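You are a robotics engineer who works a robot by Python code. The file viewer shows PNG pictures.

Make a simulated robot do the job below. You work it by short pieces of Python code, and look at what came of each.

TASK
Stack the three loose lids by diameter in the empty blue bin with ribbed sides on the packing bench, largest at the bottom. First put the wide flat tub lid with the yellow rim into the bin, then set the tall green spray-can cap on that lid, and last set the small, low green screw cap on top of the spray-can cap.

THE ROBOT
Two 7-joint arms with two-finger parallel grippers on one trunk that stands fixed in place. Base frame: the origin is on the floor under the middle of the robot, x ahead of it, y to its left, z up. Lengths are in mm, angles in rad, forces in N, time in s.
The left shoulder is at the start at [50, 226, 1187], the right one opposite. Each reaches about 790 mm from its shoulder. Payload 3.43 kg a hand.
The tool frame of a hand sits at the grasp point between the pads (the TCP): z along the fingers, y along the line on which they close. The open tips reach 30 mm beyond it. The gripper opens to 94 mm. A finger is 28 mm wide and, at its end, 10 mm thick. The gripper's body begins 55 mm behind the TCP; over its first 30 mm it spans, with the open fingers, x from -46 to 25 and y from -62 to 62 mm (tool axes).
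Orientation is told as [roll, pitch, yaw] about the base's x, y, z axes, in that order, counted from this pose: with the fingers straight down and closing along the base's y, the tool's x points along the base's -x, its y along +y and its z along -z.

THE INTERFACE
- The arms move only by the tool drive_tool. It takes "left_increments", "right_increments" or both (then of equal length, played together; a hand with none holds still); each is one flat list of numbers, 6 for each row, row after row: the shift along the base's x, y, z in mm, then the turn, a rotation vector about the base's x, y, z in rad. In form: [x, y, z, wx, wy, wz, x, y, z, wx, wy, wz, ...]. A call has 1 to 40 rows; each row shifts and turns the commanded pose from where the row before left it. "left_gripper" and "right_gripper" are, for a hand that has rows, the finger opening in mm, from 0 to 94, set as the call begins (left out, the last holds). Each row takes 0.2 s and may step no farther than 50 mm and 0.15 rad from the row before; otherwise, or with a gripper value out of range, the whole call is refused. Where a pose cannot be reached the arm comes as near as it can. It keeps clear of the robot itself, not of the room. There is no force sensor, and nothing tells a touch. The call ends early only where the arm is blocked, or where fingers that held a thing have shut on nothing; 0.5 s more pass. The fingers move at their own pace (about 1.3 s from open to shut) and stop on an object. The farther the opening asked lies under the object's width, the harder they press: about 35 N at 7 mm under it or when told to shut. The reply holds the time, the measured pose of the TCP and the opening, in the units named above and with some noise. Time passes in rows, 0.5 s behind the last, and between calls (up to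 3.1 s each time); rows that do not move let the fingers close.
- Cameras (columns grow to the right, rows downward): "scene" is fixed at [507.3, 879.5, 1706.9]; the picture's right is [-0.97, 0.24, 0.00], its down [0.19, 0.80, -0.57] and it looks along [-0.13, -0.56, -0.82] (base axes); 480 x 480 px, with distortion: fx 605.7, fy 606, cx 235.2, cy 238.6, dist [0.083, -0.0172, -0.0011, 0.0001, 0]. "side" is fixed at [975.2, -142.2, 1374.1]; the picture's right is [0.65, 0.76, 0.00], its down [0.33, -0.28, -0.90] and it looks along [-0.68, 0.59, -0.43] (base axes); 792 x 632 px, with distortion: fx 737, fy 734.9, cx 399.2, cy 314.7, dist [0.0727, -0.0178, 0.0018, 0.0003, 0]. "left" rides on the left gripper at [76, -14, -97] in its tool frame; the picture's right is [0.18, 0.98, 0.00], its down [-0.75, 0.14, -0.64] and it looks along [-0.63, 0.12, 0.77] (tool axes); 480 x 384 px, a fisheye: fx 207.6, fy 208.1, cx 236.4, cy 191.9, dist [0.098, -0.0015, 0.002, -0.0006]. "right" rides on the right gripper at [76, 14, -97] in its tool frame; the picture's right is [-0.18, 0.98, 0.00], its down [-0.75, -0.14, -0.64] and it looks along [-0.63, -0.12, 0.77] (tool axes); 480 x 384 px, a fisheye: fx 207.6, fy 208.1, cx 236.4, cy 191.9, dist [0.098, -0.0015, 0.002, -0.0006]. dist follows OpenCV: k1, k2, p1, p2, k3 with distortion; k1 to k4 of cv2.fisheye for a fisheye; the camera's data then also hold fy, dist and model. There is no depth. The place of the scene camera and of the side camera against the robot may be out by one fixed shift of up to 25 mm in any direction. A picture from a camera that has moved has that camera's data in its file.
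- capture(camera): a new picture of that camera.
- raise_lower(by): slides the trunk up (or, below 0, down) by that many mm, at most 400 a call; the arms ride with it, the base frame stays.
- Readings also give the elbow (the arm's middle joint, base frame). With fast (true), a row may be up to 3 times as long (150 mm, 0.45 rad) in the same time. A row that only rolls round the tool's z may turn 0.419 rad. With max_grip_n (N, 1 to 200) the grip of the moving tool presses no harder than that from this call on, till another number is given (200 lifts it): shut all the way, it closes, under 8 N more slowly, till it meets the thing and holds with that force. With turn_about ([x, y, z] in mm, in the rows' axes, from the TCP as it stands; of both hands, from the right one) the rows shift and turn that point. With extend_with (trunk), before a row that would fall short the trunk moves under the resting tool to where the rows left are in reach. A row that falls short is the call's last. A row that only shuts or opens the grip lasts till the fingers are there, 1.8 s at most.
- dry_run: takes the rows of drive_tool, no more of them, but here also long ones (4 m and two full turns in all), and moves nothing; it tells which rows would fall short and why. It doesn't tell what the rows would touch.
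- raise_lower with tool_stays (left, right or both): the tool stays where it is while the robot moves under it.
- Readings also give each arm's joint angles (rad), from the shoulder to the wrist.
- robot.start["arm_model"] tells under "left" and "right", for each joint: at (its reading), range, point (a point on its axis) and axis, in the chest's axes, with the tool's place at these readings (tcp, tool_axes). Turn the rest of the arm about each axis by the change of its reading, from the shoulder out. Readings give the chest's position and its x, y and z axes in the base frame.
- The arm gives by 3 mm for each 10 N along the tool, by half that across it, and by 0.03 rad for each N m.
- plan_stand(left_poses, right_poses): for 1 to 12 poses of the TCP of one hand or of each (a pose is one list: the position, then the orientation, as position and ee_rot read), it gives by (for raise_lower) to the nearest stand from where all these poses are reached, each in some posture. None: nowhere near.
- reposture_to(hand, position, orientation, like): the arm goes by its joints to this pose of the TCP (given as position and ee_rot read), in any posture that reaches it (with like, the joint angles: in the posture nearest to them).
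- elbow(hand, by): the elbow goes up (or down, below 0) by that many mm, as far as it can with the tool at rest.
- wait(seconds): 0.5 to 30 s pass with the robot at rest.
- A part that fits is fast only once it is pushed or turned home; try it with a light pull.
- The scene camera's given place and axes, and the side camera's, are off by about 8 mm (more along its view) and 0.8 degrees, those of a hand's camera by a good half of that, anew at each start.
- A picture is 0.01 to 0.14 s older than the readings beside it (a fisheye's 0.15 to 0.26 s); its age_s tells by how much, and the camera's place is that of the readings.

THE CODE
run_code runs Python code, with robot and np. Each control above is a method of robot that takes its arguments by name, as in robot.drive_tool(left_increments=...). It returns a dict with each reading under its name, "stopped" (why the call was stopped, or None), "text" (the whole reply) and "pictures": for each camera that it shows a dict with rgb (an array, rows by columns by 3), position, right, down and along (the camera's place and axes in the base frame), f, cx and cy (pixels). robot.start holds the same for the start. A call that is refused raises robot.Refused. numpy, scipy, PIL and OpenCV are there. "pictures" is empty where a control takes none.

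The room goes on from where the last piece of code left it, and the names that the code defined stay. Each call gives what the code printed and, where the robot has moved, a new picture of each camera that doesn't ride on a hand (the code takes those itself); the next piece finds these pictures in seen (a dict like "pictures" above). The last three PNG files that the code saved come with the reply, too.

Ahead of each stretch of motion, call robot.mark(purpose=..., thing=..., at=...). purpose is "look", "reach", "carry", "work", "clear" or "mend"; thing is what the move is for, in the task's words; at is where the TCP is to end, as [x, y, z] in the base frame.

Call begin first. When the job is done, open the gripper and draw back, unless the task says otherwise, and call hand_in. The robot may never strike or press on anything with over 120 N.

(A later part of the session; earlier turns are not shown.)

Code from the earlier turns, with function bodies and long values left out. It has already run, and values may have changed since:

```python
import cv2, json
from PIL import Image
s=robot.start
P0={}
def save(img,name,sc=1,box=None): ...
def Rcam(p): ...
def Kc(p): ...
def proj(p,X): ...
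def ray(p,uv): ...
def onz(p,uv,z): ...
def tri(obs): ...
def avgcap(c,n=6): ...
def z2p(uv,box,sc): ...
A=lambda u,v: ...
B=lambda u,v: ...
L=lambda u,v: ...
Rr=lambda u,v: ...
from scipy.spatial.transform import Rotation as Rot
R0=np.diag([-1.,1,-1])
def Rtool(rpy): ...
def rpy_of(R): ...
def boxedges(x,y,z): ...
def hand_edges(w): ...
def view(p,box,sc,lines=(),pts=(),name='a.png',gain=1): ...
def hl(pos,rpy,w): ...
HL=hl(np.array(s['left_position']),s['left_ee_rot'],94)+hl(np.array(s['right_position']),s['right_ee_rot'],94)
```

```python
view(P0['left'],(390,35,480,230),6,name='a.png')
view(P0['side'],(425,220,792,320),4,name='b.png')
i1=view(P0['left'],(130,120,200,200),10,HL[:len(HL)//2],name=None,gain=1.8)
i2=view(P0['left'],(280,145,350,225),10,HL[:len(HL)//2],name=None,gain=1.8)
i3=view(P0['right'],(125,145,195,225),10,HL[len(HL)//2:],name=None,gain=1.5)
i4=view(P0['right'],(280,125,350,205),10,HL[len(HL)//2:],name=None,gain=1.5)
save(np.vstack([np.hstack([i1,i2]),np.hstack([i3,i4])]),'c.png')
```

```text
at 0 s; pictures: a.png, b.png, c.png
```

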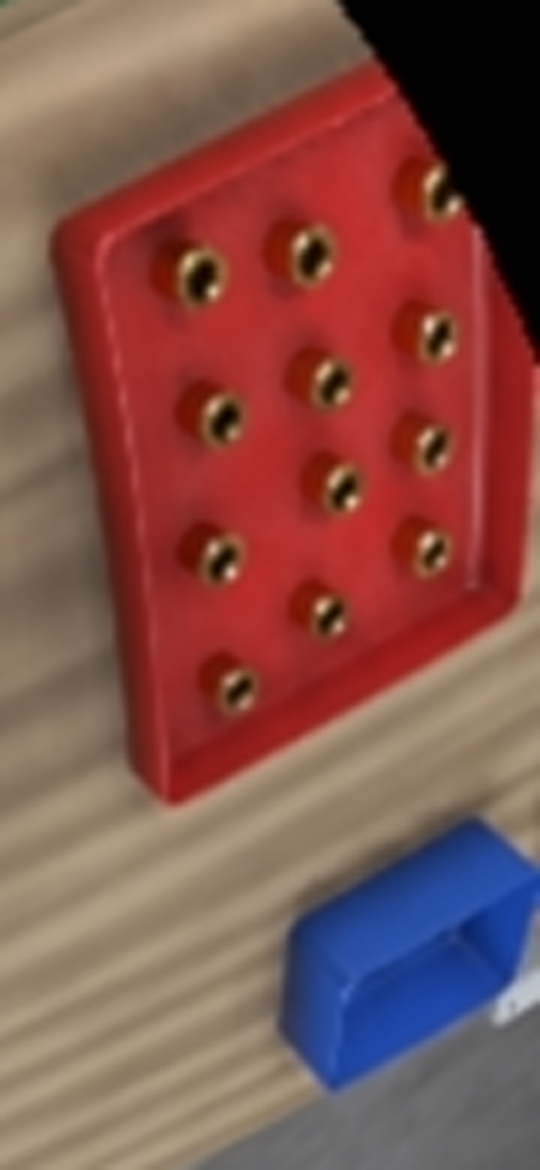

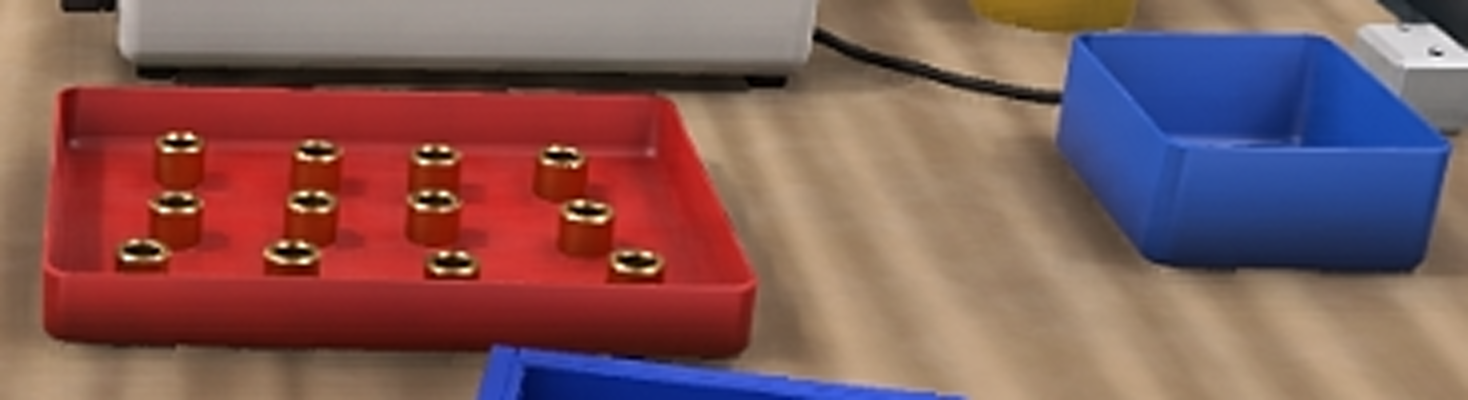

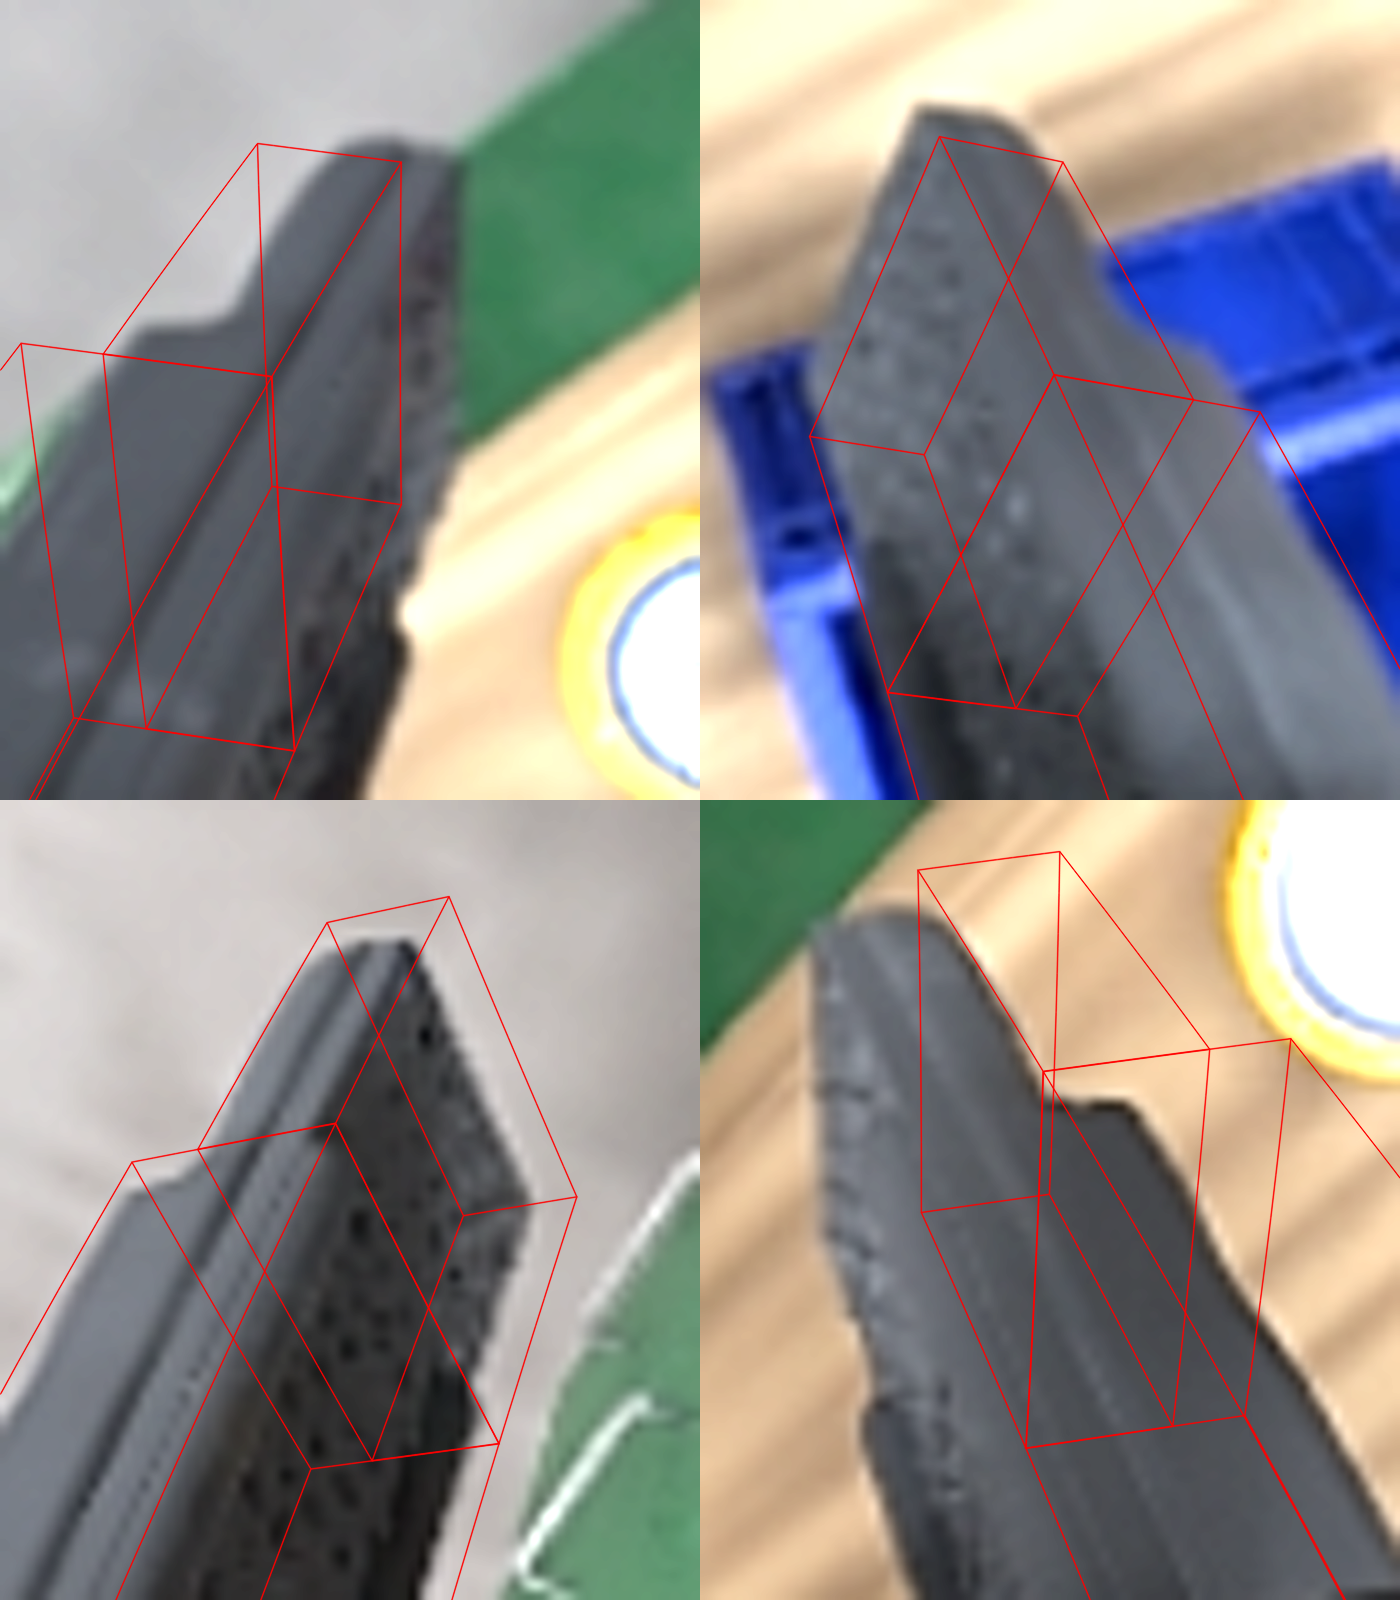

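```python
from scipy.optimize import least_squares
for c in P0: P0[c]['cam']=c
CAL={c:np.zeros(6) for c in P0}; CAL['shift']=np.zeros(3)
def cor(p,cal=None):
    cal=cal or CAL; c=p['cam']; v=cal[c]; R=Rcam(p); q=dict(p)
    q['position']=p['position']+v[:3]@R+(cal['shift'] if c in('scene','side') else 0)
    R2=Rot.from_rotvec(v[3:]/1000).as_matrix()@R
    q['right'],q['down'],q['along']=R2; return q
OBS=[]   # (pic,name,uv,sigma)
def ob(p,box,sc,sig,**kw):
    for k,uv in kw.items(): OBS.append((p,k,z2p(uv,box,sc),sig))
ob(P0['scene'],(70,200),4,.5,lid=(267,185),logo=(237,219),spray=(131,414),small=(1015,599),c1=(448,467),c2=(91,781),c3=(868,854),seam=(562,143))
ob(P0['side'],(370,290),4,.5,lid=(272,926),logo=(356,930),spray=(772,736),small=(326,234),c1=(636,331),c2=(1204,410),c3=(714,66),c4=(1189,118),b1=(617,579),b2=(1163,668))
ob(P0['side'],(0,0),1,1,seam=(364,469))
ob(P0['left'],(170,95),5,.5,lid=(188,464),logo=(211,491),small=(819,144),c1=(585,548),c3=(970,424),c4=(964,632),seam=(217,256),b1=(552,438),b3=(893,328))
ob(P0['right'],(310,55),6,.5,lid=(276,453),logo=(303,489),spray=(543,611),c1=(836,386),c2=(868,672),seam=(300,123),b1=(686,308),b2=(741,571))
ob(P0['left'],(390,35),6,.5,f1=(202,275),f2=(223,419),f3=(222,561),f4=(237,690),f5=(312,256),f8=(328,616),f10=(438,337),f12=(432,552))
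ob(P0['side'],(425,220),4,.5,f1=(142,250),f2=(292,252),f3=(452,262),f4=(636,262),f5=(176,202),f8=(587,210),f10=(317,151),f12=(561,155))
# tool-fixed observations: (pic,(pos,R,w),key,uv,sig)
TOB=[]
hL0=(np.array(s['left_position']),Rtool(s['left_ee_rot']),94.); hR0=(np.array(s['right_position']),Rtool(s['right_ee_rot']),94.)
def tob(p,h,box,sc,sig,items):
    for k,uv in items: TOB.append((p,h,k,z2p(uv,box,sc),sig))
tob(P0['side'],hL0,(0,0),3,.8,[(('tip',-1),(747,544)),(('tip',1),(979,500))])
tob(P0['side'],hR0,(0,0),3,1,[(('tip',1),(415,811))])
tob(P0['scene'],hL0,(150,0),5,.8,[(('tip',1),(926,586)),(('tip',-1),(805,319))])
tob(P0['scene'],hR0,(150,0),5,.8,[(('tip',1),(168,29))])
tob(P0['left'],hL0,(130,120),10,.8,[(('pad',1,-1),(466,150)),(('pad',-1,-1),(460,462))])
tob(P0['left'],hL0,(280,145),10,.8,[(('pad',1,1),(218,102)),(('pad',-1,1),(105,380))])
tob(P0['right'],hR0,(125,145),10,.8,[(('pad',1,-1),(411,138)),(('pad',-1,-1),(534,405))])
tob(P0['right'],hR0,(280,125),10,.8,[(('pad',1,1),(110,126)),(('pad',-1,1),(122,440))])
tob(P0['left'],hL0,(0,0),2,.6,[(('scr',0,-1),(282,456)),(('scr',1,-1),(383,470)),(('scr',1,1),(619,492)),(('scr',0,1),(696,497))])
tob(P0['right'],hR0,(0,0),2,.6,[(('scr',0,-1),(235,511)),(('scr',1,-1),(308,508)),(('scr',1,1),(539,487)),(('scr',0,1),(642,472))])
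PT={}
SAMEZ=[['c1','c2','c3','c4'],['b1','b2','b3','seam'],['f1','f2','f3','f4','f5','f8','f10','f12']]
def BA(verbose=True):
    names=sorted({o[1] for o in OBS})
    X0=[]
    for n in names:
        oo=[(o[0],o[2]) for o in OBS if o[1]==n]
        X0.append(PT[n] if n in PT else (tri(oo)[0] if len(oo)>1 else onz(oo[0][0],oo[0][1],840)[0]))
    g0=np.array([12.5,47,30,40,22,22,-55.]); gs=np.array([1.5,1.,.7,10,10,5,8])
    cams=['scene','side','left','right']
    def unpack(v):
        cal={c:v[6*i:6*i+6] for i,c in enumerate(cams)}; cal['shift']=v[24:27]
        return cal,v[27:34],dict(zip(names,v[34:].reshape(-1,3)))
    def res(v):
        cal,g,X=unpack(v); r=[]; cache={}
        def cp(p):
            if id(p) not in cache: cache[id(p)]=cor(p,cal)
            return cache[id(p)]
        for p,n,uv,sg in OBS: r+=list((proj(cp(p),X[n])[0]-uv)/sg)
        for p,h,k,uv,sg in TOB:
            if k[0]=='tip': t=[0,k[1]*(h[2]/2+g[1]-47+4.7),g[2]]
            elif k[0]=='pad': t=[k[1]*g[0],k[2]*(h[2]/2+g[1]-47),g[2]]
            else: t=[g[5],k[2]*g[3+k[1]],g[6]]
            r+=list((proj(cp(p),h[0]+h[1]@np.array(t))[0]-uv)/sg)
        for c in cams[:2]: r+=list(cal[c]/[4,4,7,8,8,8])
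        for c in cams[2:]: r+=list(cal[c]/[2.5,2.5,4,5,5,5])
        r+=list(cal['shift']/11); r+=list((g-g0)/gs)
        for grp in SAMEZ:
            z=np.array([X[n][2] for n in grp]); r+=list((z-z.mean())/.6)
        for a,b in [('c1','b1'),('c2','b2'),('c3','b3')]: r+=list((X[a][:2]-X[b][:2])/1.5)
        return np.array(r)
    v0=np.r_[np.concatenate([CAL[c] for c in cams]),CAL['shift'],g0,np.ravel(X0)]
    so=least_squares(res,v0,diff_step=None,x_scale=1.0)
    cal,g,X=unpack(so.x); CAL.update(cal); PT.update(X)
    sd=unpack(np.sqrt(np.diag(np.linalg.inv(so.jac.T@so.jac))))
    if verbose:
        print('cost',2*so.cost,len(so.fun)-len(v0)); print(cal); print('g',g)
        for n in names: print(n,X[n],sd[2][n])
        rr=so.fun[:2*(len(OBS)+len(TOB))].reshape(-1,2)
        for o,e in zip([(o[0]['cam'],o[1]) for o in OBS]+[(o[0]['cam'],o[2]) for o in TOB],rr):
            if np.abs(e).max()>2: print('  big',o,e)
BA()
```

```text
cost 59.55518440036155 110
{'scene': array([-0.32,  1.59, -1.52,  0.12,  5.  ,  5.58]), 'side': array([ -0.02,  -0.19,  -3.93,  -3.75,   5.98, -11.01]), 'left': array([-2.39,  4.49, -7.96, -4.95, -2.96, -9.71]), 'right': array([ 5.77, -2.39, -6.22,  3.48,  0.59, -0.05]), 'shift': array([11.26,  5.73,  1.6 ])}
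g [ 13.33  46.83  30.5   38.06  20.93  23.93 -62.05]
b1 [501.42 475.8  847.65] [1.26 1.4  1.64]
b2 [636.14 560.78 847.68] [1.58 1.88 1.69]
b3 [395.51 642.84 847.47] [1.53 1.96 1.73]
c1 [501.4  476.   936.04] [1.12 1.24 1.39]
c2 [635.79 561.17 936.03] [1.53 1.63 1.46]
c3 [395.09 643.33 936.04] [1.13 1.62 1.46]
c4 [529.28 728.67 936.05] [1.52 2.37 1.54]
f1 [137.36 725.97 870.18] [1.96 2.66 2.15]
f10 [105.67 875.84 870.13] [2.36 3.52 2.2 ]
f12 [188.56 955.15 870.24] [2.24 3.89 2.2 ]
f2 [183.45 773.34 870.17] [1.9  2.88 2.15]
f3 [237.73 816.69 870.14] [1.85 3.09 2.15]
f4 [290.47 876.06 870.01] [1.85 3.4  2.15]
f5 [107.78 777.81 870.28] [2.16 2.96 2.18]
f8 [239.71 908.03 870.15] [2.01 3.59 2.17]
lid [550.63 281.28 853.38] [1.23 1.01 1.65]
logo [566.42 295.95 854.05] [1.26 1.06 1.66]
seam [423.88 282.99 847.21] [1.07 0.96 1.61]
small [303.82 541.76 868.1 ] [1.11 1.38 1.72]
spray [614.81 400.79 890.71] [1.41 1.31 1.57]
  big ('right', 'c1') [0.53 2.34]
at 0 s; pictures: none, as the robot has not moved
```

```python
C={c:cor(P0[c]) for c in P0}
ZT=847.0
def circ(c,r,z,n=60):
    a=np.linspace(0,2*np.pi,n); return np.c_[c[0]+r*np.cos(a),c[1]+r*np.sin(a),np.full(n,z)]
a=lambda u,v:z2p((u,v),(70,200),4); b=lambda u,v:z2p((u,v),(370,290),4)
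E=np.vstack([onz(C['scene'],[a(292,0),a(562,143),a(1160,447),(0,128),(479,372)],ZT),onz(C['side'],[b(116,0),b(0,583),(331,631),(419,181)],ZT)])
print(E)
m=E[:,:2].mean(0); u,sv,vt=np.linalg.svd(E[:,:2]-m); eT=vt[0]*np.sign(vt[0][1]); eN=np.array([eT[1],-eT[0]])
print('edge dir',eT,'inward',eN,np.degrees(np.arctan2(eN[1],eN[0])),'res',(E[:,:2]-m)@eN,'d0',m@eN)
for n in['lid','spray','small','c1']: print(n,(PT[n][:2]-m)@eN,(PT[n][:2]-PT['lid'][:2])@eT)
print('inner',onz(C['scene'],[a(451,512),a(147,783),a(815,850)],936),onz(C['side'],[b(682,316),b(1153,380),b(744,86),b(1151,129)],936))
print('floor',tri([(C['scene'],a(465,610))]+[(dict(C['scene'],position=onz(C['scene'],a(451,512),936)[0]+[0,0,500],right=[1,0,0],down=[0,-1,0],along=[0,0,-1]),np.array([235.2,238.6]))]))
print('floor far', onz(C['side'],b(727,291),851))
Ls=[circ(PT['lid'],58.5,ZT),circ(PT['lid'],58.5,ZT+8),circ(PT['spray'],33,ZT),circ(PT['spray'],33,890),circ(PT['small'],23,ZT),circ(PT['small'],23,868)]
view(C['scene'],(70,200,360,480),4,Ls,name='a.png');view(C['side'],(370,290,690,580),4,Ls,name='b.png')
view(C['right'],(230,0,480,250),4,Ls,name='c.png')
```

```text
[[ 526.48  178.09  847.  ]
 [ 423.66  283.73  847.  ]
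 [ 221.82  483.67  847.  ]
 [ 770.84  -61.82  847.  ]
 [  85.73  618.34  847.  ]
 [  48.1   658.33  847.  ]
 [ 374.93  330.59  847.  ]
 [ 585.29  120.    847.  ]
 [-487.38 1190.49  847.  ]]
edge dir [-0.71  0.71] inward [0.71 0.71] 45.09303188348698 res [-1.33  0.9   0.02  1.27 -0.67  1.09 -0.31 -0.95 -0.03] d0 499.1319896014852
lid 88.80697295712002 0.0
spray 218.7590893117878 38.91485900389596
small 99.05227217696519 358.6936793791757
c1 191.96316675181916 172.33869755837904
inner [[504.19 492.98 936.  ]
 [618.15 566.27 936.  ]
 [411.17 638.2  936.  ]] [[504.6  493.67 936.  ]
 [617.45 564.94 936.  ]
 [412.94 638.13 936.  ]
 [525.63 711.51 936.  ]]
floor (array([504.45, 492.97, 854.35]), [[0.2, -0.0], [0.3, 0.0]])
floor far [[410.18 642.07 851.  ]]
at 0 s; pictures: a.png, b.png, c.png
```

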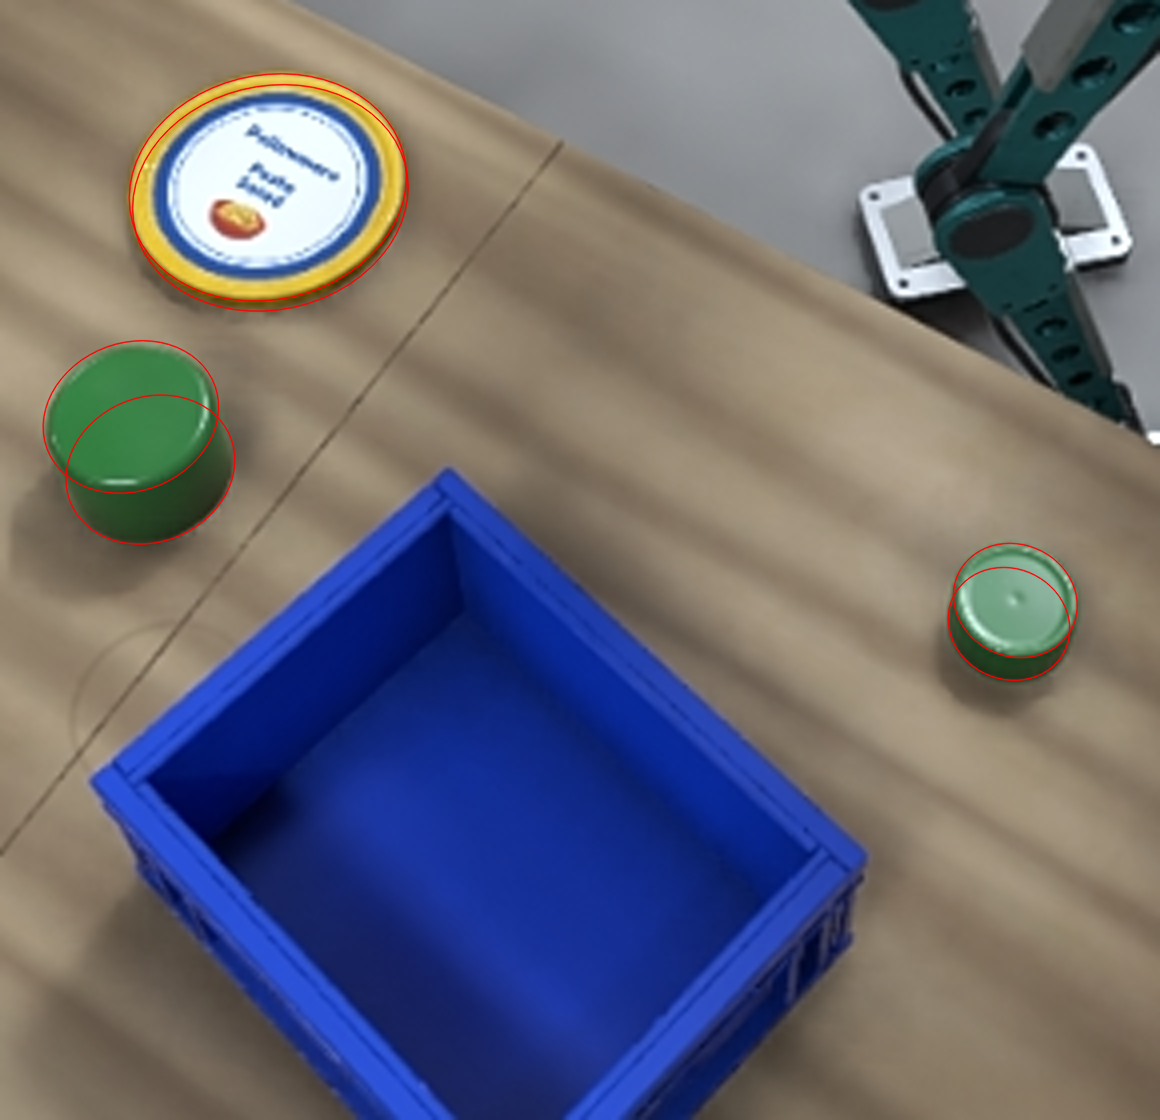

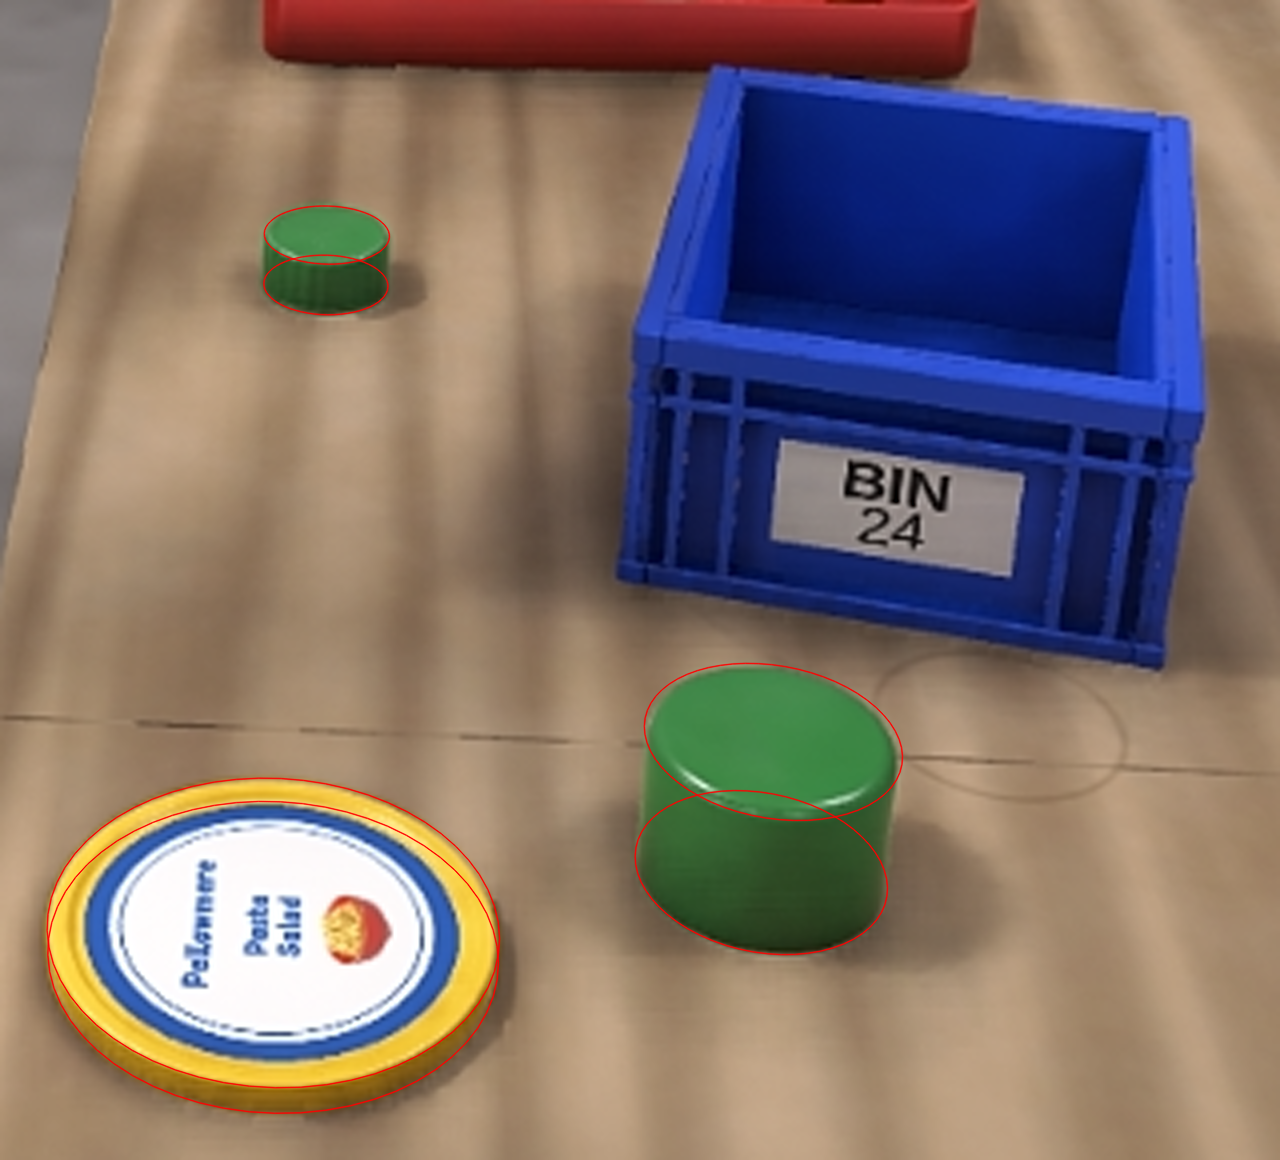

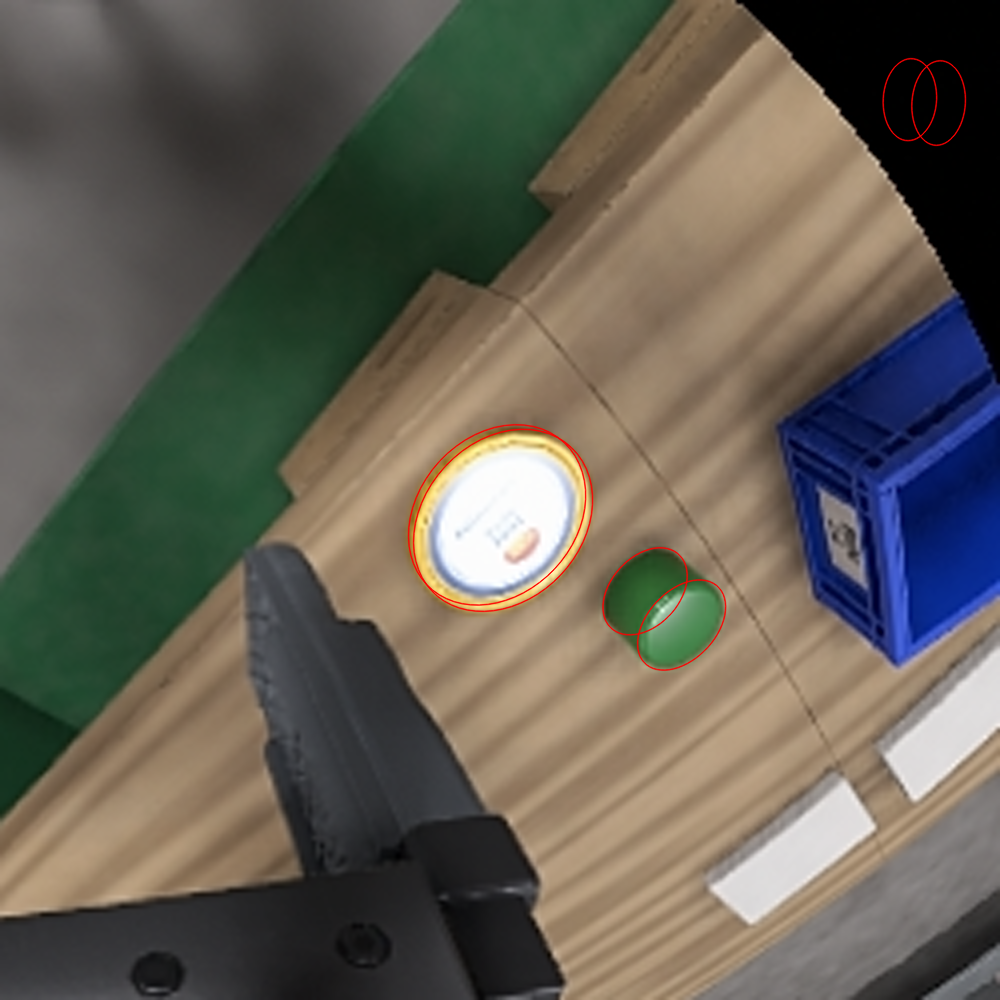

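```python
from scipy.interpolate import PchipInterpolator
from scipy.spatial.transform import Slerp
N3=np.r_[eN,0]; T3=np.r_[eT,0]; Z3=np.array([0,0,1.]); D0=m@eN
def az(d): d=np.radians(d); return np.array([np.cos(d),np.sin(d),0])
def Rside(psi,pitch):   # fingers point along azimuth psi, pitched down; tool y up/forward
    p=np.radians(pitch); z=az(psi)*np.cos(p)-Z3*np.sin(p); y=az(psi)*np.sin(p)+Z3*np.cos(p)
    return np.c_[np.cross(y,z),y,z]
def Rtop(psi,lean):     # fingers down, leaning toward psi; closing line level
    l=np.radians(lean); z=az(psi)*np.sin(l)-Z3*np.cos(l); y=az(psi+90)
    return np.c_[np.cross(y,z),y,z]
CMD=[np.array([267.3,310.2,1194.8]),Rtool([0,0,0])]
def rows_of(start,poses):
    out=[];p,R=start
    for q,S in poses:
        out+=list(q-p)+list(Rot.from_matrix(S@R.T).as_rotvec()); p,R=q,S
    return [float(x) for x in out]
def path(start,wps,v=38,w=0.12,ease=True):
    W=[start]+list(wps); P=np.array([x[0] for x in W]); Rs=Rot.from_matrix([x[1] for x in W])
    d=np.maximum(np.linalg.norm(np.diff(P,axis=0),axis=1)/v,(Rs[1:]*Rs[:-1].inv()).magnitude()/w)+1e-6
    t=np.r_[0,np.cumsum(d)]; fp=PchipInterpolator(t,P); fr=Slerp(t,Rs)
    tt=np.linspace(0,t[-1],600); pp=fp(tt); rr=fr(tt)
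    c=np.r_[0,np.cumsum(np.maximum(np.linalg.norm(np.diff(pp,axis=0),axis=1)/v,(rr[1:]*rr[:-1].inv()).magnitude()/w))]
    n=1
    while True:
        st=np.array([min(1,(i+1)/2.5,(n-i)/2.5) if ease else 1 for i in range(n)])
        if st.sum()>=c[-1]: break
        n+=1
    ts=np.clip(np.interp(np.cumsum(st)/st.sum()*c[-1],c,tt),0,t[-1])
    return [(fp(x),fr(x).as_matrix()) for x in ts]
def go(poses,grip=None,**kw):
    global last
    if grip is not None: kw['left_gripper']=grip
    r=robot.drive_tool(left_increments=rows_of(CMD,poses),**kw); last=r
    CMD[0],CMD[1]=poses[-1]
    print(r['text']); print('cmd',CMD[0],rpy_of(CMD[1]),'stopped',r['stopped'])
    return r
lidc=PT['lid'].copy(); E0=np.r_[lidc[:2]-eN*(lidc[:2]@eN-D0),0]
def B3(n,t,z): return E0+n*N3+t*T3+z*Z3
BC=np.array([515.,602.2,0]); U3=az(122.5); V3=az(32.5); ZF=853.
plan=[(B3(165,0,930),Rside(45,90)),(B3(165,0,880),Rside(45,90)),(B3(94,0,880),Rside(45,90)),(B3(60,0,930),Rside(45,70)),(B3(-80,0,880),Rside(45,15)),(B3(-80,0,852),Rside(45,0)),(B3(-38,0,852),Rside(45,0)),(B3(-38,0,930),Rside(45,0)),
 (BC+15*U3-25*az(108)+1060*Z3,Rside(108,48)),(BC+15*U3-25*az(108)+947*Z3,Rside(108,48)),(BC+15*U3-40*az(108)+900*Z3,Rside(108,75)),(BC+15*U3-40*az(108)+1000*Z3,Rside(108,75))]
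r=robot.dry_run(left_increments=rows_of(CMD,plan)); print(r)
```

```text
{'stopped': None, 'text': 'left hand would fall short: row 1, 2, 3, 4, 5, 6, 7, 8, 9, 10, 11, 12 (row 1: joint 1, 7 at its end (1 is at the shoulder); short by 172.0 mm and 0.314 rad; another posture of the arm reaches the last pose; with extend_with the robot looks for a place from which the rows are in reach)', 'left hand would fall short': 'row 1, 2, 3, 4, 5, 6, 7, 8, 9, 10, 11, 12 (row 1: joint 1, 7 at its end (1 is at the shoulder); short by 172.0 mm and 0.314 rad; another posture of the arm reaches the last pose; with extend_with the robot looks for a place from which the rows are in reach)', 'pictures': {}}
at 0 s; pictures: scene, side
```

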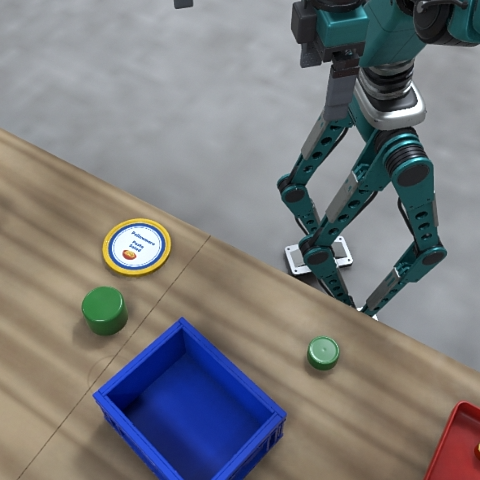

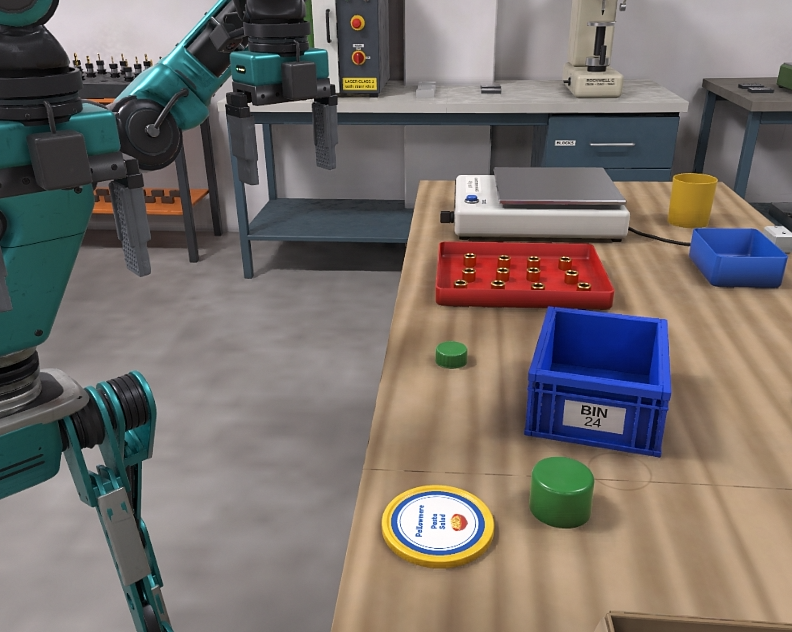

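```python
AM=s['arm_model']['left']; q0=np.array(AM['at']); QR=np.array(AM['range']); JP=np.array(AM['point']); JA=np.array(AM['axis']); JA/=np.linalg.norm(JA,axis=1)[:,None]
u_,_,v_=np.linalg.svd(np.array(AM['tool_axes']).T); TA=u_@v_; TC=np.array(AM['tcp'])
def rodr(a,t):
    K=np.array([[0,-a[2],a[1]],[a[2],0,-a[0]],[-a[1],a[0],0]]); return np.eye(3)+np.sin(t)*K+(1-np.cos(t))*K@K
def fk(q,cz=1187.2):
    R=np.eye(3); t=np.array([0,0,cz]); pts=[];ax=[]
    for i in range(7):
        pts.append(R@JP[i]+t); ax.append(R@JA[i]); Ri=rodr(JA[i],q[i]-q0[i]); t=t+R@(JP[i]-Ri@JP[i]); R=R@Ri
    return R@TC+t,R@TA,np.array(pts),np.array(ax)
def ik(p,R,q,cz=1187.2,it=60,center=0.0):
    q=np.array(q,float)
    for k in range(it):
        x,S,pts,ax=fk(q,cz); e=np.r_[(p-x)/300,cv2.Rodrigues(R@S.T)[0].ravel()]
        J=np.vstack([np.cross(ax,x-pts).T/300,ax.T]); Ji=J.T@np.linalg.inv(J@J.T+1e-4*np.eye(6))
        dq=Ji@e
        if center and k<it-5:
            z=(q-QR.mean(1))/(np.diff(QR)[:,0]/2); dq+=(np.eye(7)-Ji@J)@(-center*z**5)
        dq*=min(1,.3/(np.abs(dq).max()+1e-9)); q=np.clip(q+dq,QR[:,0],QR[:,1])
        if np.abs(dq).max()<1e-4: break
    x,S,pts,ax=fk(q,cz)
    return q,np.linalg.norm(x-p)+300*np.linalg.norm(cv2.Rodrigues(R@S.T)[0]),pts
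rng=np.random.default_rng(0)
def sols(p,R,cz=1187.2,n=25):
    out=[]
    for i in range(n):
        q,e,pts=ik(p,R,rng.uniform(QR[:,0],QR[:,1]),cz,it=80,center=.5)
        if e<1 and not any(np.abs(q-o[0]).max()<.8 for o in out): out.append((q,pts[3]))
    return out
FL=np.diag([-1.,-1,1])
for nm,(p,R) in [('push',plan[1]),('pinch',plan[6]),('in',plan[9]),('rel',plan[10])]:
    for f,RR in (('',R),('flip',R@FL)):
        print(nm,f)
        for q,el in sols(p,RR): print('   ',q,el.round())
```

```text
push 
    [ 1.27 -0.13  1.27  0.68 -1.18 -1.49 -1.3 ] [ 341.  206. 1101.]
    [ 1.36  0.52 -1.55  0.68 -1.62  1.37  2.51] [ 317.  360. 1130.]
    [ 1.05  0.08  0.37  0.68 -0.28 -1.7  -1.08] [ 321.  256. 1052.]
    [ 1.27  0.51 -1.28  0.68  1.3  -1.45 -0.64] [ 314.  358. 1111.]
    [ 1.36 -0.14  1.55  0.68  1.69  1.4   1.81] [ 347.  203. 1123.]
push flip
    [ 1.39 -0.14  1.65  0.68  1.6   1.36 -1.33] [ 348.  203. 1131.]
    [ 1.36  0.52 -1.58  0.68 -1.6   1.36 -0.63] [ 317.  360. 1131.]
    [ 1.26 -0.13  1.25  0.68 -1.16 -1.5   1.84] [ 341.  207. 1100.]
    [ 1.24  0.5  -1.18  0.68  1.22 -1.48  2.49] [ 312.  356. 1104.]
pinch 
    [ 0.08  0.05 -0.64  1.49 -1.49 -1.42  0.05] [ 89. 228. 885.]
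pinch flip
    [ 0.44  0.32 -1.22  1.49 -0.98 -1.85 -2.95] [182. 303. 924.]
    [ 0.04 -0.01 -0.56  1.49  1.57  1.34  0.04] [ 78. 212. 884.]
in 
    [1.22 0.1  1.18 0.77 1.44 1.28 2.76] [ 335.  273. 1091.]
    [ 1.35  0.82 -1.51  0.77  0.83 -1.61  0.31] [ 266.  435. 1140.]
    [ 1.53  0.8  -1.96  0.77 -1.99  1.5  -2.76] [ 274.  431. 1171.]
    [ 1.13  0.15  0.93  0.77 -1.44 -1.38 -0.38] [ 325.  286. 1071.]
in flip
    [ 1.5   0.81 -1.86  0.77 -2.06  1.53  0.37] [ 272.  433. 1165.]
    [ 1.29  0.07  1.37  0.77  1.25  1.2  -0.36] [ 341.  267. 1109.]
    [ 1.15  0.13  1.    0.77 -1.51 -1.35  2.76] [ 328.  281. 1076.]
    [ 1.47  0.82 -1.79  0.77  1.03 -1.55 -2.78] [ 270.  434. 1160.]
rel 
    [1.38 0.25 1.64 0.62 1.43 1.28 2.63] [ 334.  319. 1132.]
    [ 1.27  0.85 -1.32  0.62  1.18 -1.45  0.1 ] [ 258.  441. 1129.]
    [ 1.26  0.26  1.28  0.62 -1.32 -1.4  -0.51] [ 326.  323. 1104.]
rel flip
    [ 1.36  0.25  1.57  0.62  1.51  1.3  -0.52] [ 333.  319. 1126.]
    [ 1.29  0.25  1.37  0.62 -1.42 -1.37  2.63] [ 329.  321. 1111.]
    [ 1.38  0.86 -1.61  0.62 -1.75  1.38  0.13] [ 260.  442. 1145.]
at 0 s; pictures: none, as the robot has not moved
```

```python
pre=(B3(160,0,1000),Rside(45,90))
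for q3 in [-1.5,-1.1,-.7,-.3,0.2,.6]:
    q,e,pts=ik(*pre,[1.2,.3,q3,.7,-q3,-1.6,-.9])
    tr=np.array([fk(q0+(q-q0)*t)[0] for t in np.linspace(0,1,11)])
    d=(tr[-1]-tr[0]); d/=np.linalg.norm(d); dev=np.linalg.norm(np.cross(tr-tr[0],d),axis=1)
    print(q,round(e,1),pts[3].round(),'dev',dev.max().round(),'len',np.linalg.norm(np.diff(tr,axis=0),axis=1).sum().round(),tr[[3,5,7]].round().tolist())
q,e,pts=ik(*pre,[1.2,.3,-1.1,.7,1.1,-1.6,-.9])
for i,(p,R) in enumerate(path(pre,plan)):
    q,e,pts=ik(p,R,q,it=10,center=.05)
    if i%3==0: print(p.round(),q,round(e,1),pts[3].round())
print(robot.plan_stand(left_poses=[list(map(float,np.r_[p,rpy_of(R)])) for p,R in plan])['text'])
```

```text
[ 1.51  0.6  -1.41  0.85  1.45 -1.63 -0.55] 0.0 [ 311.  382. 1174.] dev 313.0 len 957.0 [[450.0, 356.0, 1349.0], [575.0, 519.0, 1297.0], [659.0, 523.0, 1107.0]]
[ 1.35  0.55 -1.    0.85  1.12 -1.77 -0.59] 0.0 [ 313.  371. 1139.] dev 352.0 len 1043.0 [[449.0, 357.0, 1373.0], [558.0, 541.0, 1343.0], [645.0, 568.0, 1146.0]]
[ 1.23  0.45 -0.6   0.85  0.76 -1.9  -0.68] 0.0 [ 318.  347. 1109.] dev 387.0 len 1137.0 [[446.0, 358.0, 1398.0], [535.0, 563.0, 1386.0], [624.0, 611.0, 1180.0]]
[ 1.16  0.31 -0.24  0.85  0.37 -1.98 -0.82] 0.0 [ 324.  314. 1090.] dev 424.0 len 1238.0 [[437.0, 362.0, 1424.0], [502.0, 588.0, 1425.0], [593.0, 654.0, 1208.0]]
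[ 1.16  0.13  0.19  0.85 -0.13 -2.   -1.03] 0.0 [ 334.  267. 1084.] dev 465.0 len 1376.0 [[419.0, 370.0, 1458.0], [445.0, 620.0, 1469.0], [538.0, 709.0, 1231.0]]
[ 1.21 -0.02  0.53  0.85 -0.54 -1.95 -1.19] 0.0 [ 341.  231. 1096.] dev 492.0 len 1500.0 [[396.0, 379.0, 1487.0], [384.0, 649.0, 1498.0], [480.0, 751.0, 1239.0]]
[602. 333. 985.] [ 1.33  0.55 -1.02  0.84  1.13 -1.74 -0.6 ] 0.0 [ 313.  370. 1135.]
[604. 335. 880.] [ 1.2   0.49 -1.08  0.68  1.13 -1.51 -0.66] 0.0 [ 311.  353. 1097.]
[543. 274. 897.] [ 1.09  0.69 -1.14  1.38  1.06 -1.58 -0.19] 0.0 [ 272.  406. 1082.]
[516. 247. 928.] [ 1.15  0.73 -1.3   1.74  0.77 -1.68  0.15] 0.0 [ 270.  414. 1094.]
[469. 199. 913.] [ 1.13  0.59 -1.57  1.93  0.4  -1.92  0.47] 0.0 [ 288.  379. 1075.]
[434. 164. 888.] [ 1.15  0.35 -1.92  1.84  0.22 -2.01  0.75] 77.5 [ 314.  312. 1062.]
[431. 162. 852.] [ 1.23  0.03 -2.41  1.53  0.46 -2.01  1.13] 103.5 [ 332.  220. 1071.]
[461. 191. 920.] [ 1.58 -0.03 -2.57  1.72  0.78 -2.01  1.29] 38.9 [ 354.  207. 1173.]
[469. 249. 980.] [ 1.81  0.2  -2.49  1.86  0.97 -1.95  1.28] 0.0 [ 345.  274. 1244.]
[ 483.  356. 1015.] [ 1.96  0.57 -2.45  1.86  0.95 -1.81  1.08] 0.0 [ 300.  378. 1272.]
[ 498.  465. 1039.] [ 1.98  0.86 -2.33  1.66  0.93 -1.71  0.76] 0.0 [ 247.  447. 1258.]
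[ 512.  570. 1057.] [ 1.88  0.93 -2.13  1.17  1.06 -1.64  0.42] 0.0 [ 240.  458. 1237.]
[ 515.  591. 1007.] [ 1.68  0.84 -1.99  0.85  1.15 -1.6   0.34] 0.0 [ 266.  440. 1202.]
[516. 587. 922.] [ 1.47  0.83 -1.84  0.73  1.23 -1.44  0.31] 0.0 [ 268.  436. 1160.]
[519. 577. 917.] [ 1.42  0.88 -1.65  0.66  1.4  -1.41  0.14] 0.0 [ 257.  446. 1155.]
[ 519.  577. 1000.] [ 1.59  0.92 -1.63  0.73  1.35 -1.58  0.13] 0.0 [ 250.  456. 1189.]
by: None
at 0 s; pictures: scene, side
```

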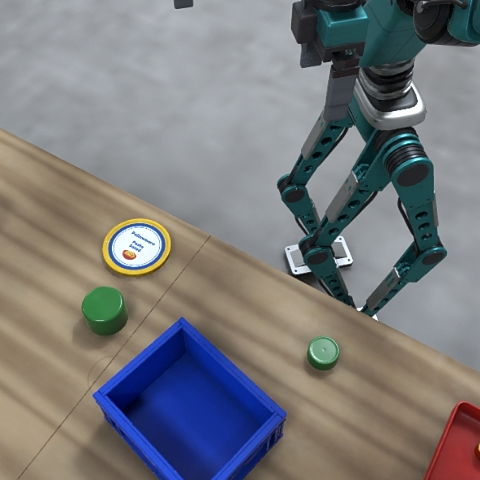

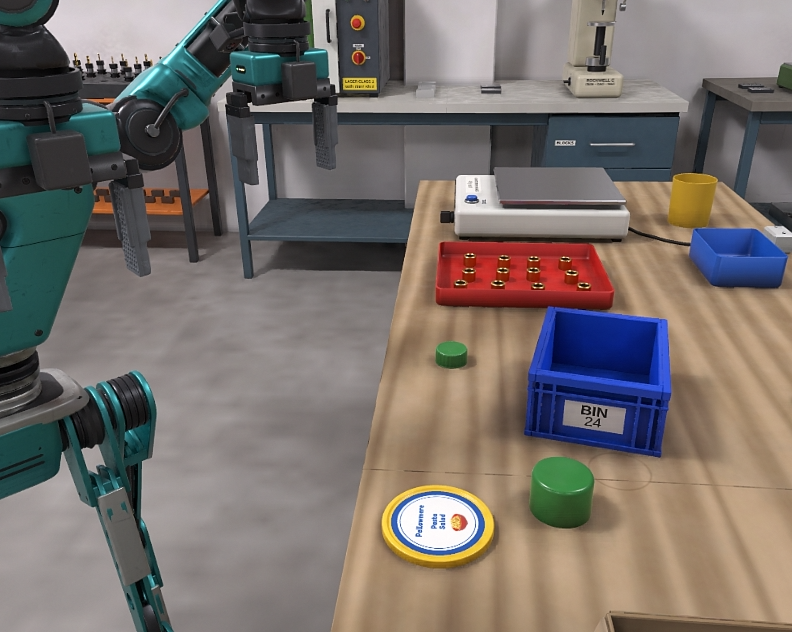

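```python
def ps(poses,hand='left'):
    return robot.plan_stand(**{hand+'_poses':[list(map(float,np.r_[p,rpy_of(R)])) for p,R in poses]})['text']
for i,x in enumerate(plan): print(i,x[0].round(),rpy_of(x[1]),ps([x]),'| flip',ps([(x[0],x[1]@FL)]))
for psi in [-10,0,10,20,30,45]:
    c=B3(26,0,852)
    print(psi,[ps([(c-d*az(psi),Rside(psi,0))]) for d in (64,105)])
```

```text
0 [604. 335. 930.] [ 0.    0.   -0.79] by: 0.0 | flip by: 0.0
1 [604. 335. 880.] [ 0.    0.   -0.79] by: -100.0 | flip by: -100.0
2 [554. 285. 880.] [ 0.    0.   -0.79] by: -100.0 | flip by: -100.0
3 [530. 261. 930.] [ 0.35  0.   -0.79] by: 0.0 | flip by: 0.0
4 [431. 162. 880.] [ 1.31  0.   -0.79] by: 0.0 | flip by: -100.0
5 [431. 162. 852.] [ 1.57  0.   -0.79] by: 0.0 | flip by: None
6 [461. 191. 852.] [ 1.57  0.   -0.79] by: 0.0 | flip by: 0.0
7 [461. 191. 930.] [ 1.57  0.   -0.79] by: 0.0 | flip by: -200.0
8 [ 515.  591. 1060.] [0.73 0.   0.31] by: 0.0 | flip by: 0.0
9 [515. 591. 947.] [0.73 0.   0.31] by: -100.0 | flip by: -100.0
10 [519. 577. 900.] [0.26 0.   0.31] by: None | flip by: None
11 [ 519.  577. 1000.] [0.26 0.   0.31] by: None | flip by: None
-10 ['by: 0.0', 'by: 0.0']
0 ['by: 0.0', 'by: 0.0']
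10 ['by: 0.0', 'by: 0.0']
20 ['by: 0.0', 'by: 0.0']
30 ['by: 0.0', 'by: 0.0']
45 ['by: 0.0', 'by: 0.0']
at 0 s; pictures: scene, side
```

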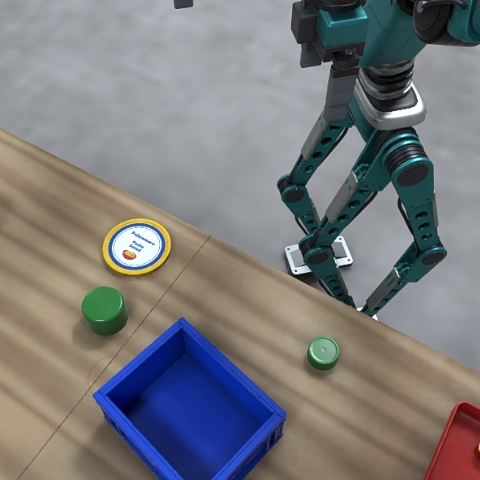

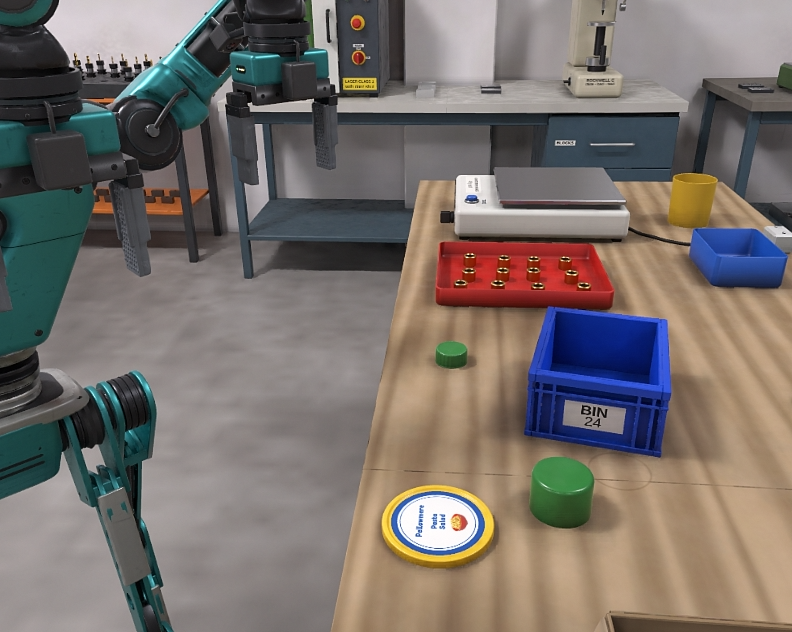

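```python
def dr(poses,start=None):
    return robot.dry_run(left_increments=rows_of(start or CMD,poses))['text']
fl=lambda L:[(p,R@FL) for p,R in L]
print('flip all:',dr(fl(plan)))
print('flip bin:',dr(fl(plan[8:])))
push2=[(B3(160,0,930),Rtop(45,0)),(B3(160,0,880),Rtop(45,0)),(B3(90,0,880),Rtop(45,0)),(B3(95,0,920),Rtop(45,0))]
print('push2',dr(push2))
c=B3(26,0,852)
for psi in [0,15,30,45]:
    pin=[(c-105*az(psi)+30*Z3,Rside(psi,10)),(c-105*az(psi),Rside(psi,0)),(c-64*az(psi),Rside(psi,0)),(c-64*az(psi)+80*Z3,Rside(psi,0))]
    print(psi,'nonflip',dr(push2+pin+plan[8:]))
    print(psi,'flip',dr(push2+fl(pin+plan[8:])))
for d in range(0,50,10): print(d,dr([(BC+(d-30)*az(39)+950*Z3,Rtop(45,0))]))
```

```text
flip all: left hand would fall short: row 1, 2, 3, 4, 5, 6, 7, 8, 9, 10, 11, 12 (row 1: joint 1, 2 at its end (1 is at the shoulder); short by 57.0 mm and 0.314 rad; another posture of the arm reaches the last pose; with extend_with the robot looks for a place from which the rows are in reach)
flip bin: left hand would fall short: row 1, 2, 3, 4 (row 1: joint 6, 7 at its end (1 is at the shoulder); short by 319.0 mm and 2.286 rad; another posture of the arm reaches the last pose; with extend_with the robot looks for a place from which the rows are in reach)
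push2 left hand would fall short: row 1, 2, 3, 4 (row 1: joint 1, 2 at its end (1 is at the shoulder); short by 55.0 mm and 0.105 rad; another posture of the arm reaches the last pose; with extend_with the robot looks for a place from which the rows are in reach)
0 nonflip left hand would fall short: row 1, 2, 3, 4, 5, 6, 7, 8, 9, 10, 11, 12 (row 1: joint 1, 2 at its end (1 is at the shoulder); short by 55.0 mm and 0.105 rad; another posture of the arm reaches the last pose; with extend_with the robot looks for a place from which the rows are in reach)
0 flip left hand would fall short: row 1, 2, 3, 4, 5, 6, 7, 8, 9, 10, 11, 12 (row 1: joint 1, 2 at its end (1 is at the shoulder); short by 55.0 mm and 0.105 rad; another posture of the arm reaches the last pose; with extend_with the robot looks for a place from which the rows are in reach)
15 nonflip left hand would fall short: row 1, 2, 3, 4, 5, 6, 7, 8, 9, 10, 11, 12 (row 1: joint 1, 2 at its end (1 is at the shoulder); short by 55.0 mm and 0.105 rad; another posture of the arm reaches the last pose; with extend_with the robot looks for a place from which the rows are in reach)
15 flip left hand would fall short: row 1, 2, 3, 4, 5, 6, 7, 8, 9, 10, 11, 12 (row 1: joint 1, 2 at its end (1 is at the shoulder); short by 55.0 mm and 0.105 rad; another posture of the arm reaches the last pose; with extend_with the robot looks for a place from which the rows are in reach)
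30 nonflip left hand would fall short: row 1, 2, 3, 4, 5, 6, 7, 8, 9, 10, 11, 12 (row 1: joint 1, 2 at its end (1 is at the shoulder); short by 55.0 mm and 0.105 rad; another posture of the arm reaches the last pose; with extend_with the robot looks for a place from which the rows are in reach)
30 flip left hand would fall short: row 1, 2, 3, 4, 5, 6, 7, 8, 9, 10, 11, 12 (row 1: joint 1, 2 at its end (1 is at the shoulder); short by 55.0 mm and 0.105 rad; another posture of the arm reaches the last pose; with extend_with the robot looks for a place from which the rows are in reach)
45 nonflip left hand would fall short: row 1, 2, 3, 4, 5, 6, 7, 8, 9, 10, 11, 12 (row 1: joint 1, 2 at its end (1 is at the shoulder); short by 55.0 mm and 0.105 rad; another posture of the arm reaches the last pose; with extend_with the robot looks for a place from which the rows are in reach)
45 flip left hand would fall short: row 1, 2, 3, 4, 5, 6, 7, 8, 9, 10, 11, 12 (row 1: joint 1, 2 at its end (1 is at the shoulder); short by 55.0 mm and 0.105 rad; another posture of the arm reaches the last pose; with extend_with the robot looks for a place from which the rows are in reach)
0 left hand would fall short: row 1 (row 1: joint 1 at its end (1 is at the shoulder); short by 6.0 mm and 0.017 rad; another posture of the arm reaches the last pose; with extend_with the robot looks for a place from which the rows are in reach)
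10 left hand would fall short: row 1 (row 1: joint 1 at its end (1 is at the shoulder); short by 17.0 mm and 0.035 rad; another posture of the arm reaches the last pose; with extend_with the robot looks for a place from which the rows are in reach)
20 left hand would fall short: row 1 (row 1: joint 1 at its end (1 is at the shoulder); short by 24.0 mm and 0.035 rad; another posture of the arm reaches the last pose; with extend_with the robot looks for a place from which the rows are in reach)
30 left hand would fall short: row 1 (row 1: joint 1 at its end (1 is at the shoulder); short by 33.0 mm and 0.052 rad; another posture of the arm reaches the last pose; with extend_with the robot looks for a place from which the rows are in reach)
40 left hand would fall short: row 1 (row 1: joint 1, 7 at its end (1 is at the shoulder); short by 44.0 mm and 0.07 rad; no clear posture reaches the last pose from here; it does with the tool turned by [0.367, -0.367, 0.0] rad about the base axes; with extend_with the robot looks for a place from which the rows are in reach)
at 0 s; pictures: scene, side
```

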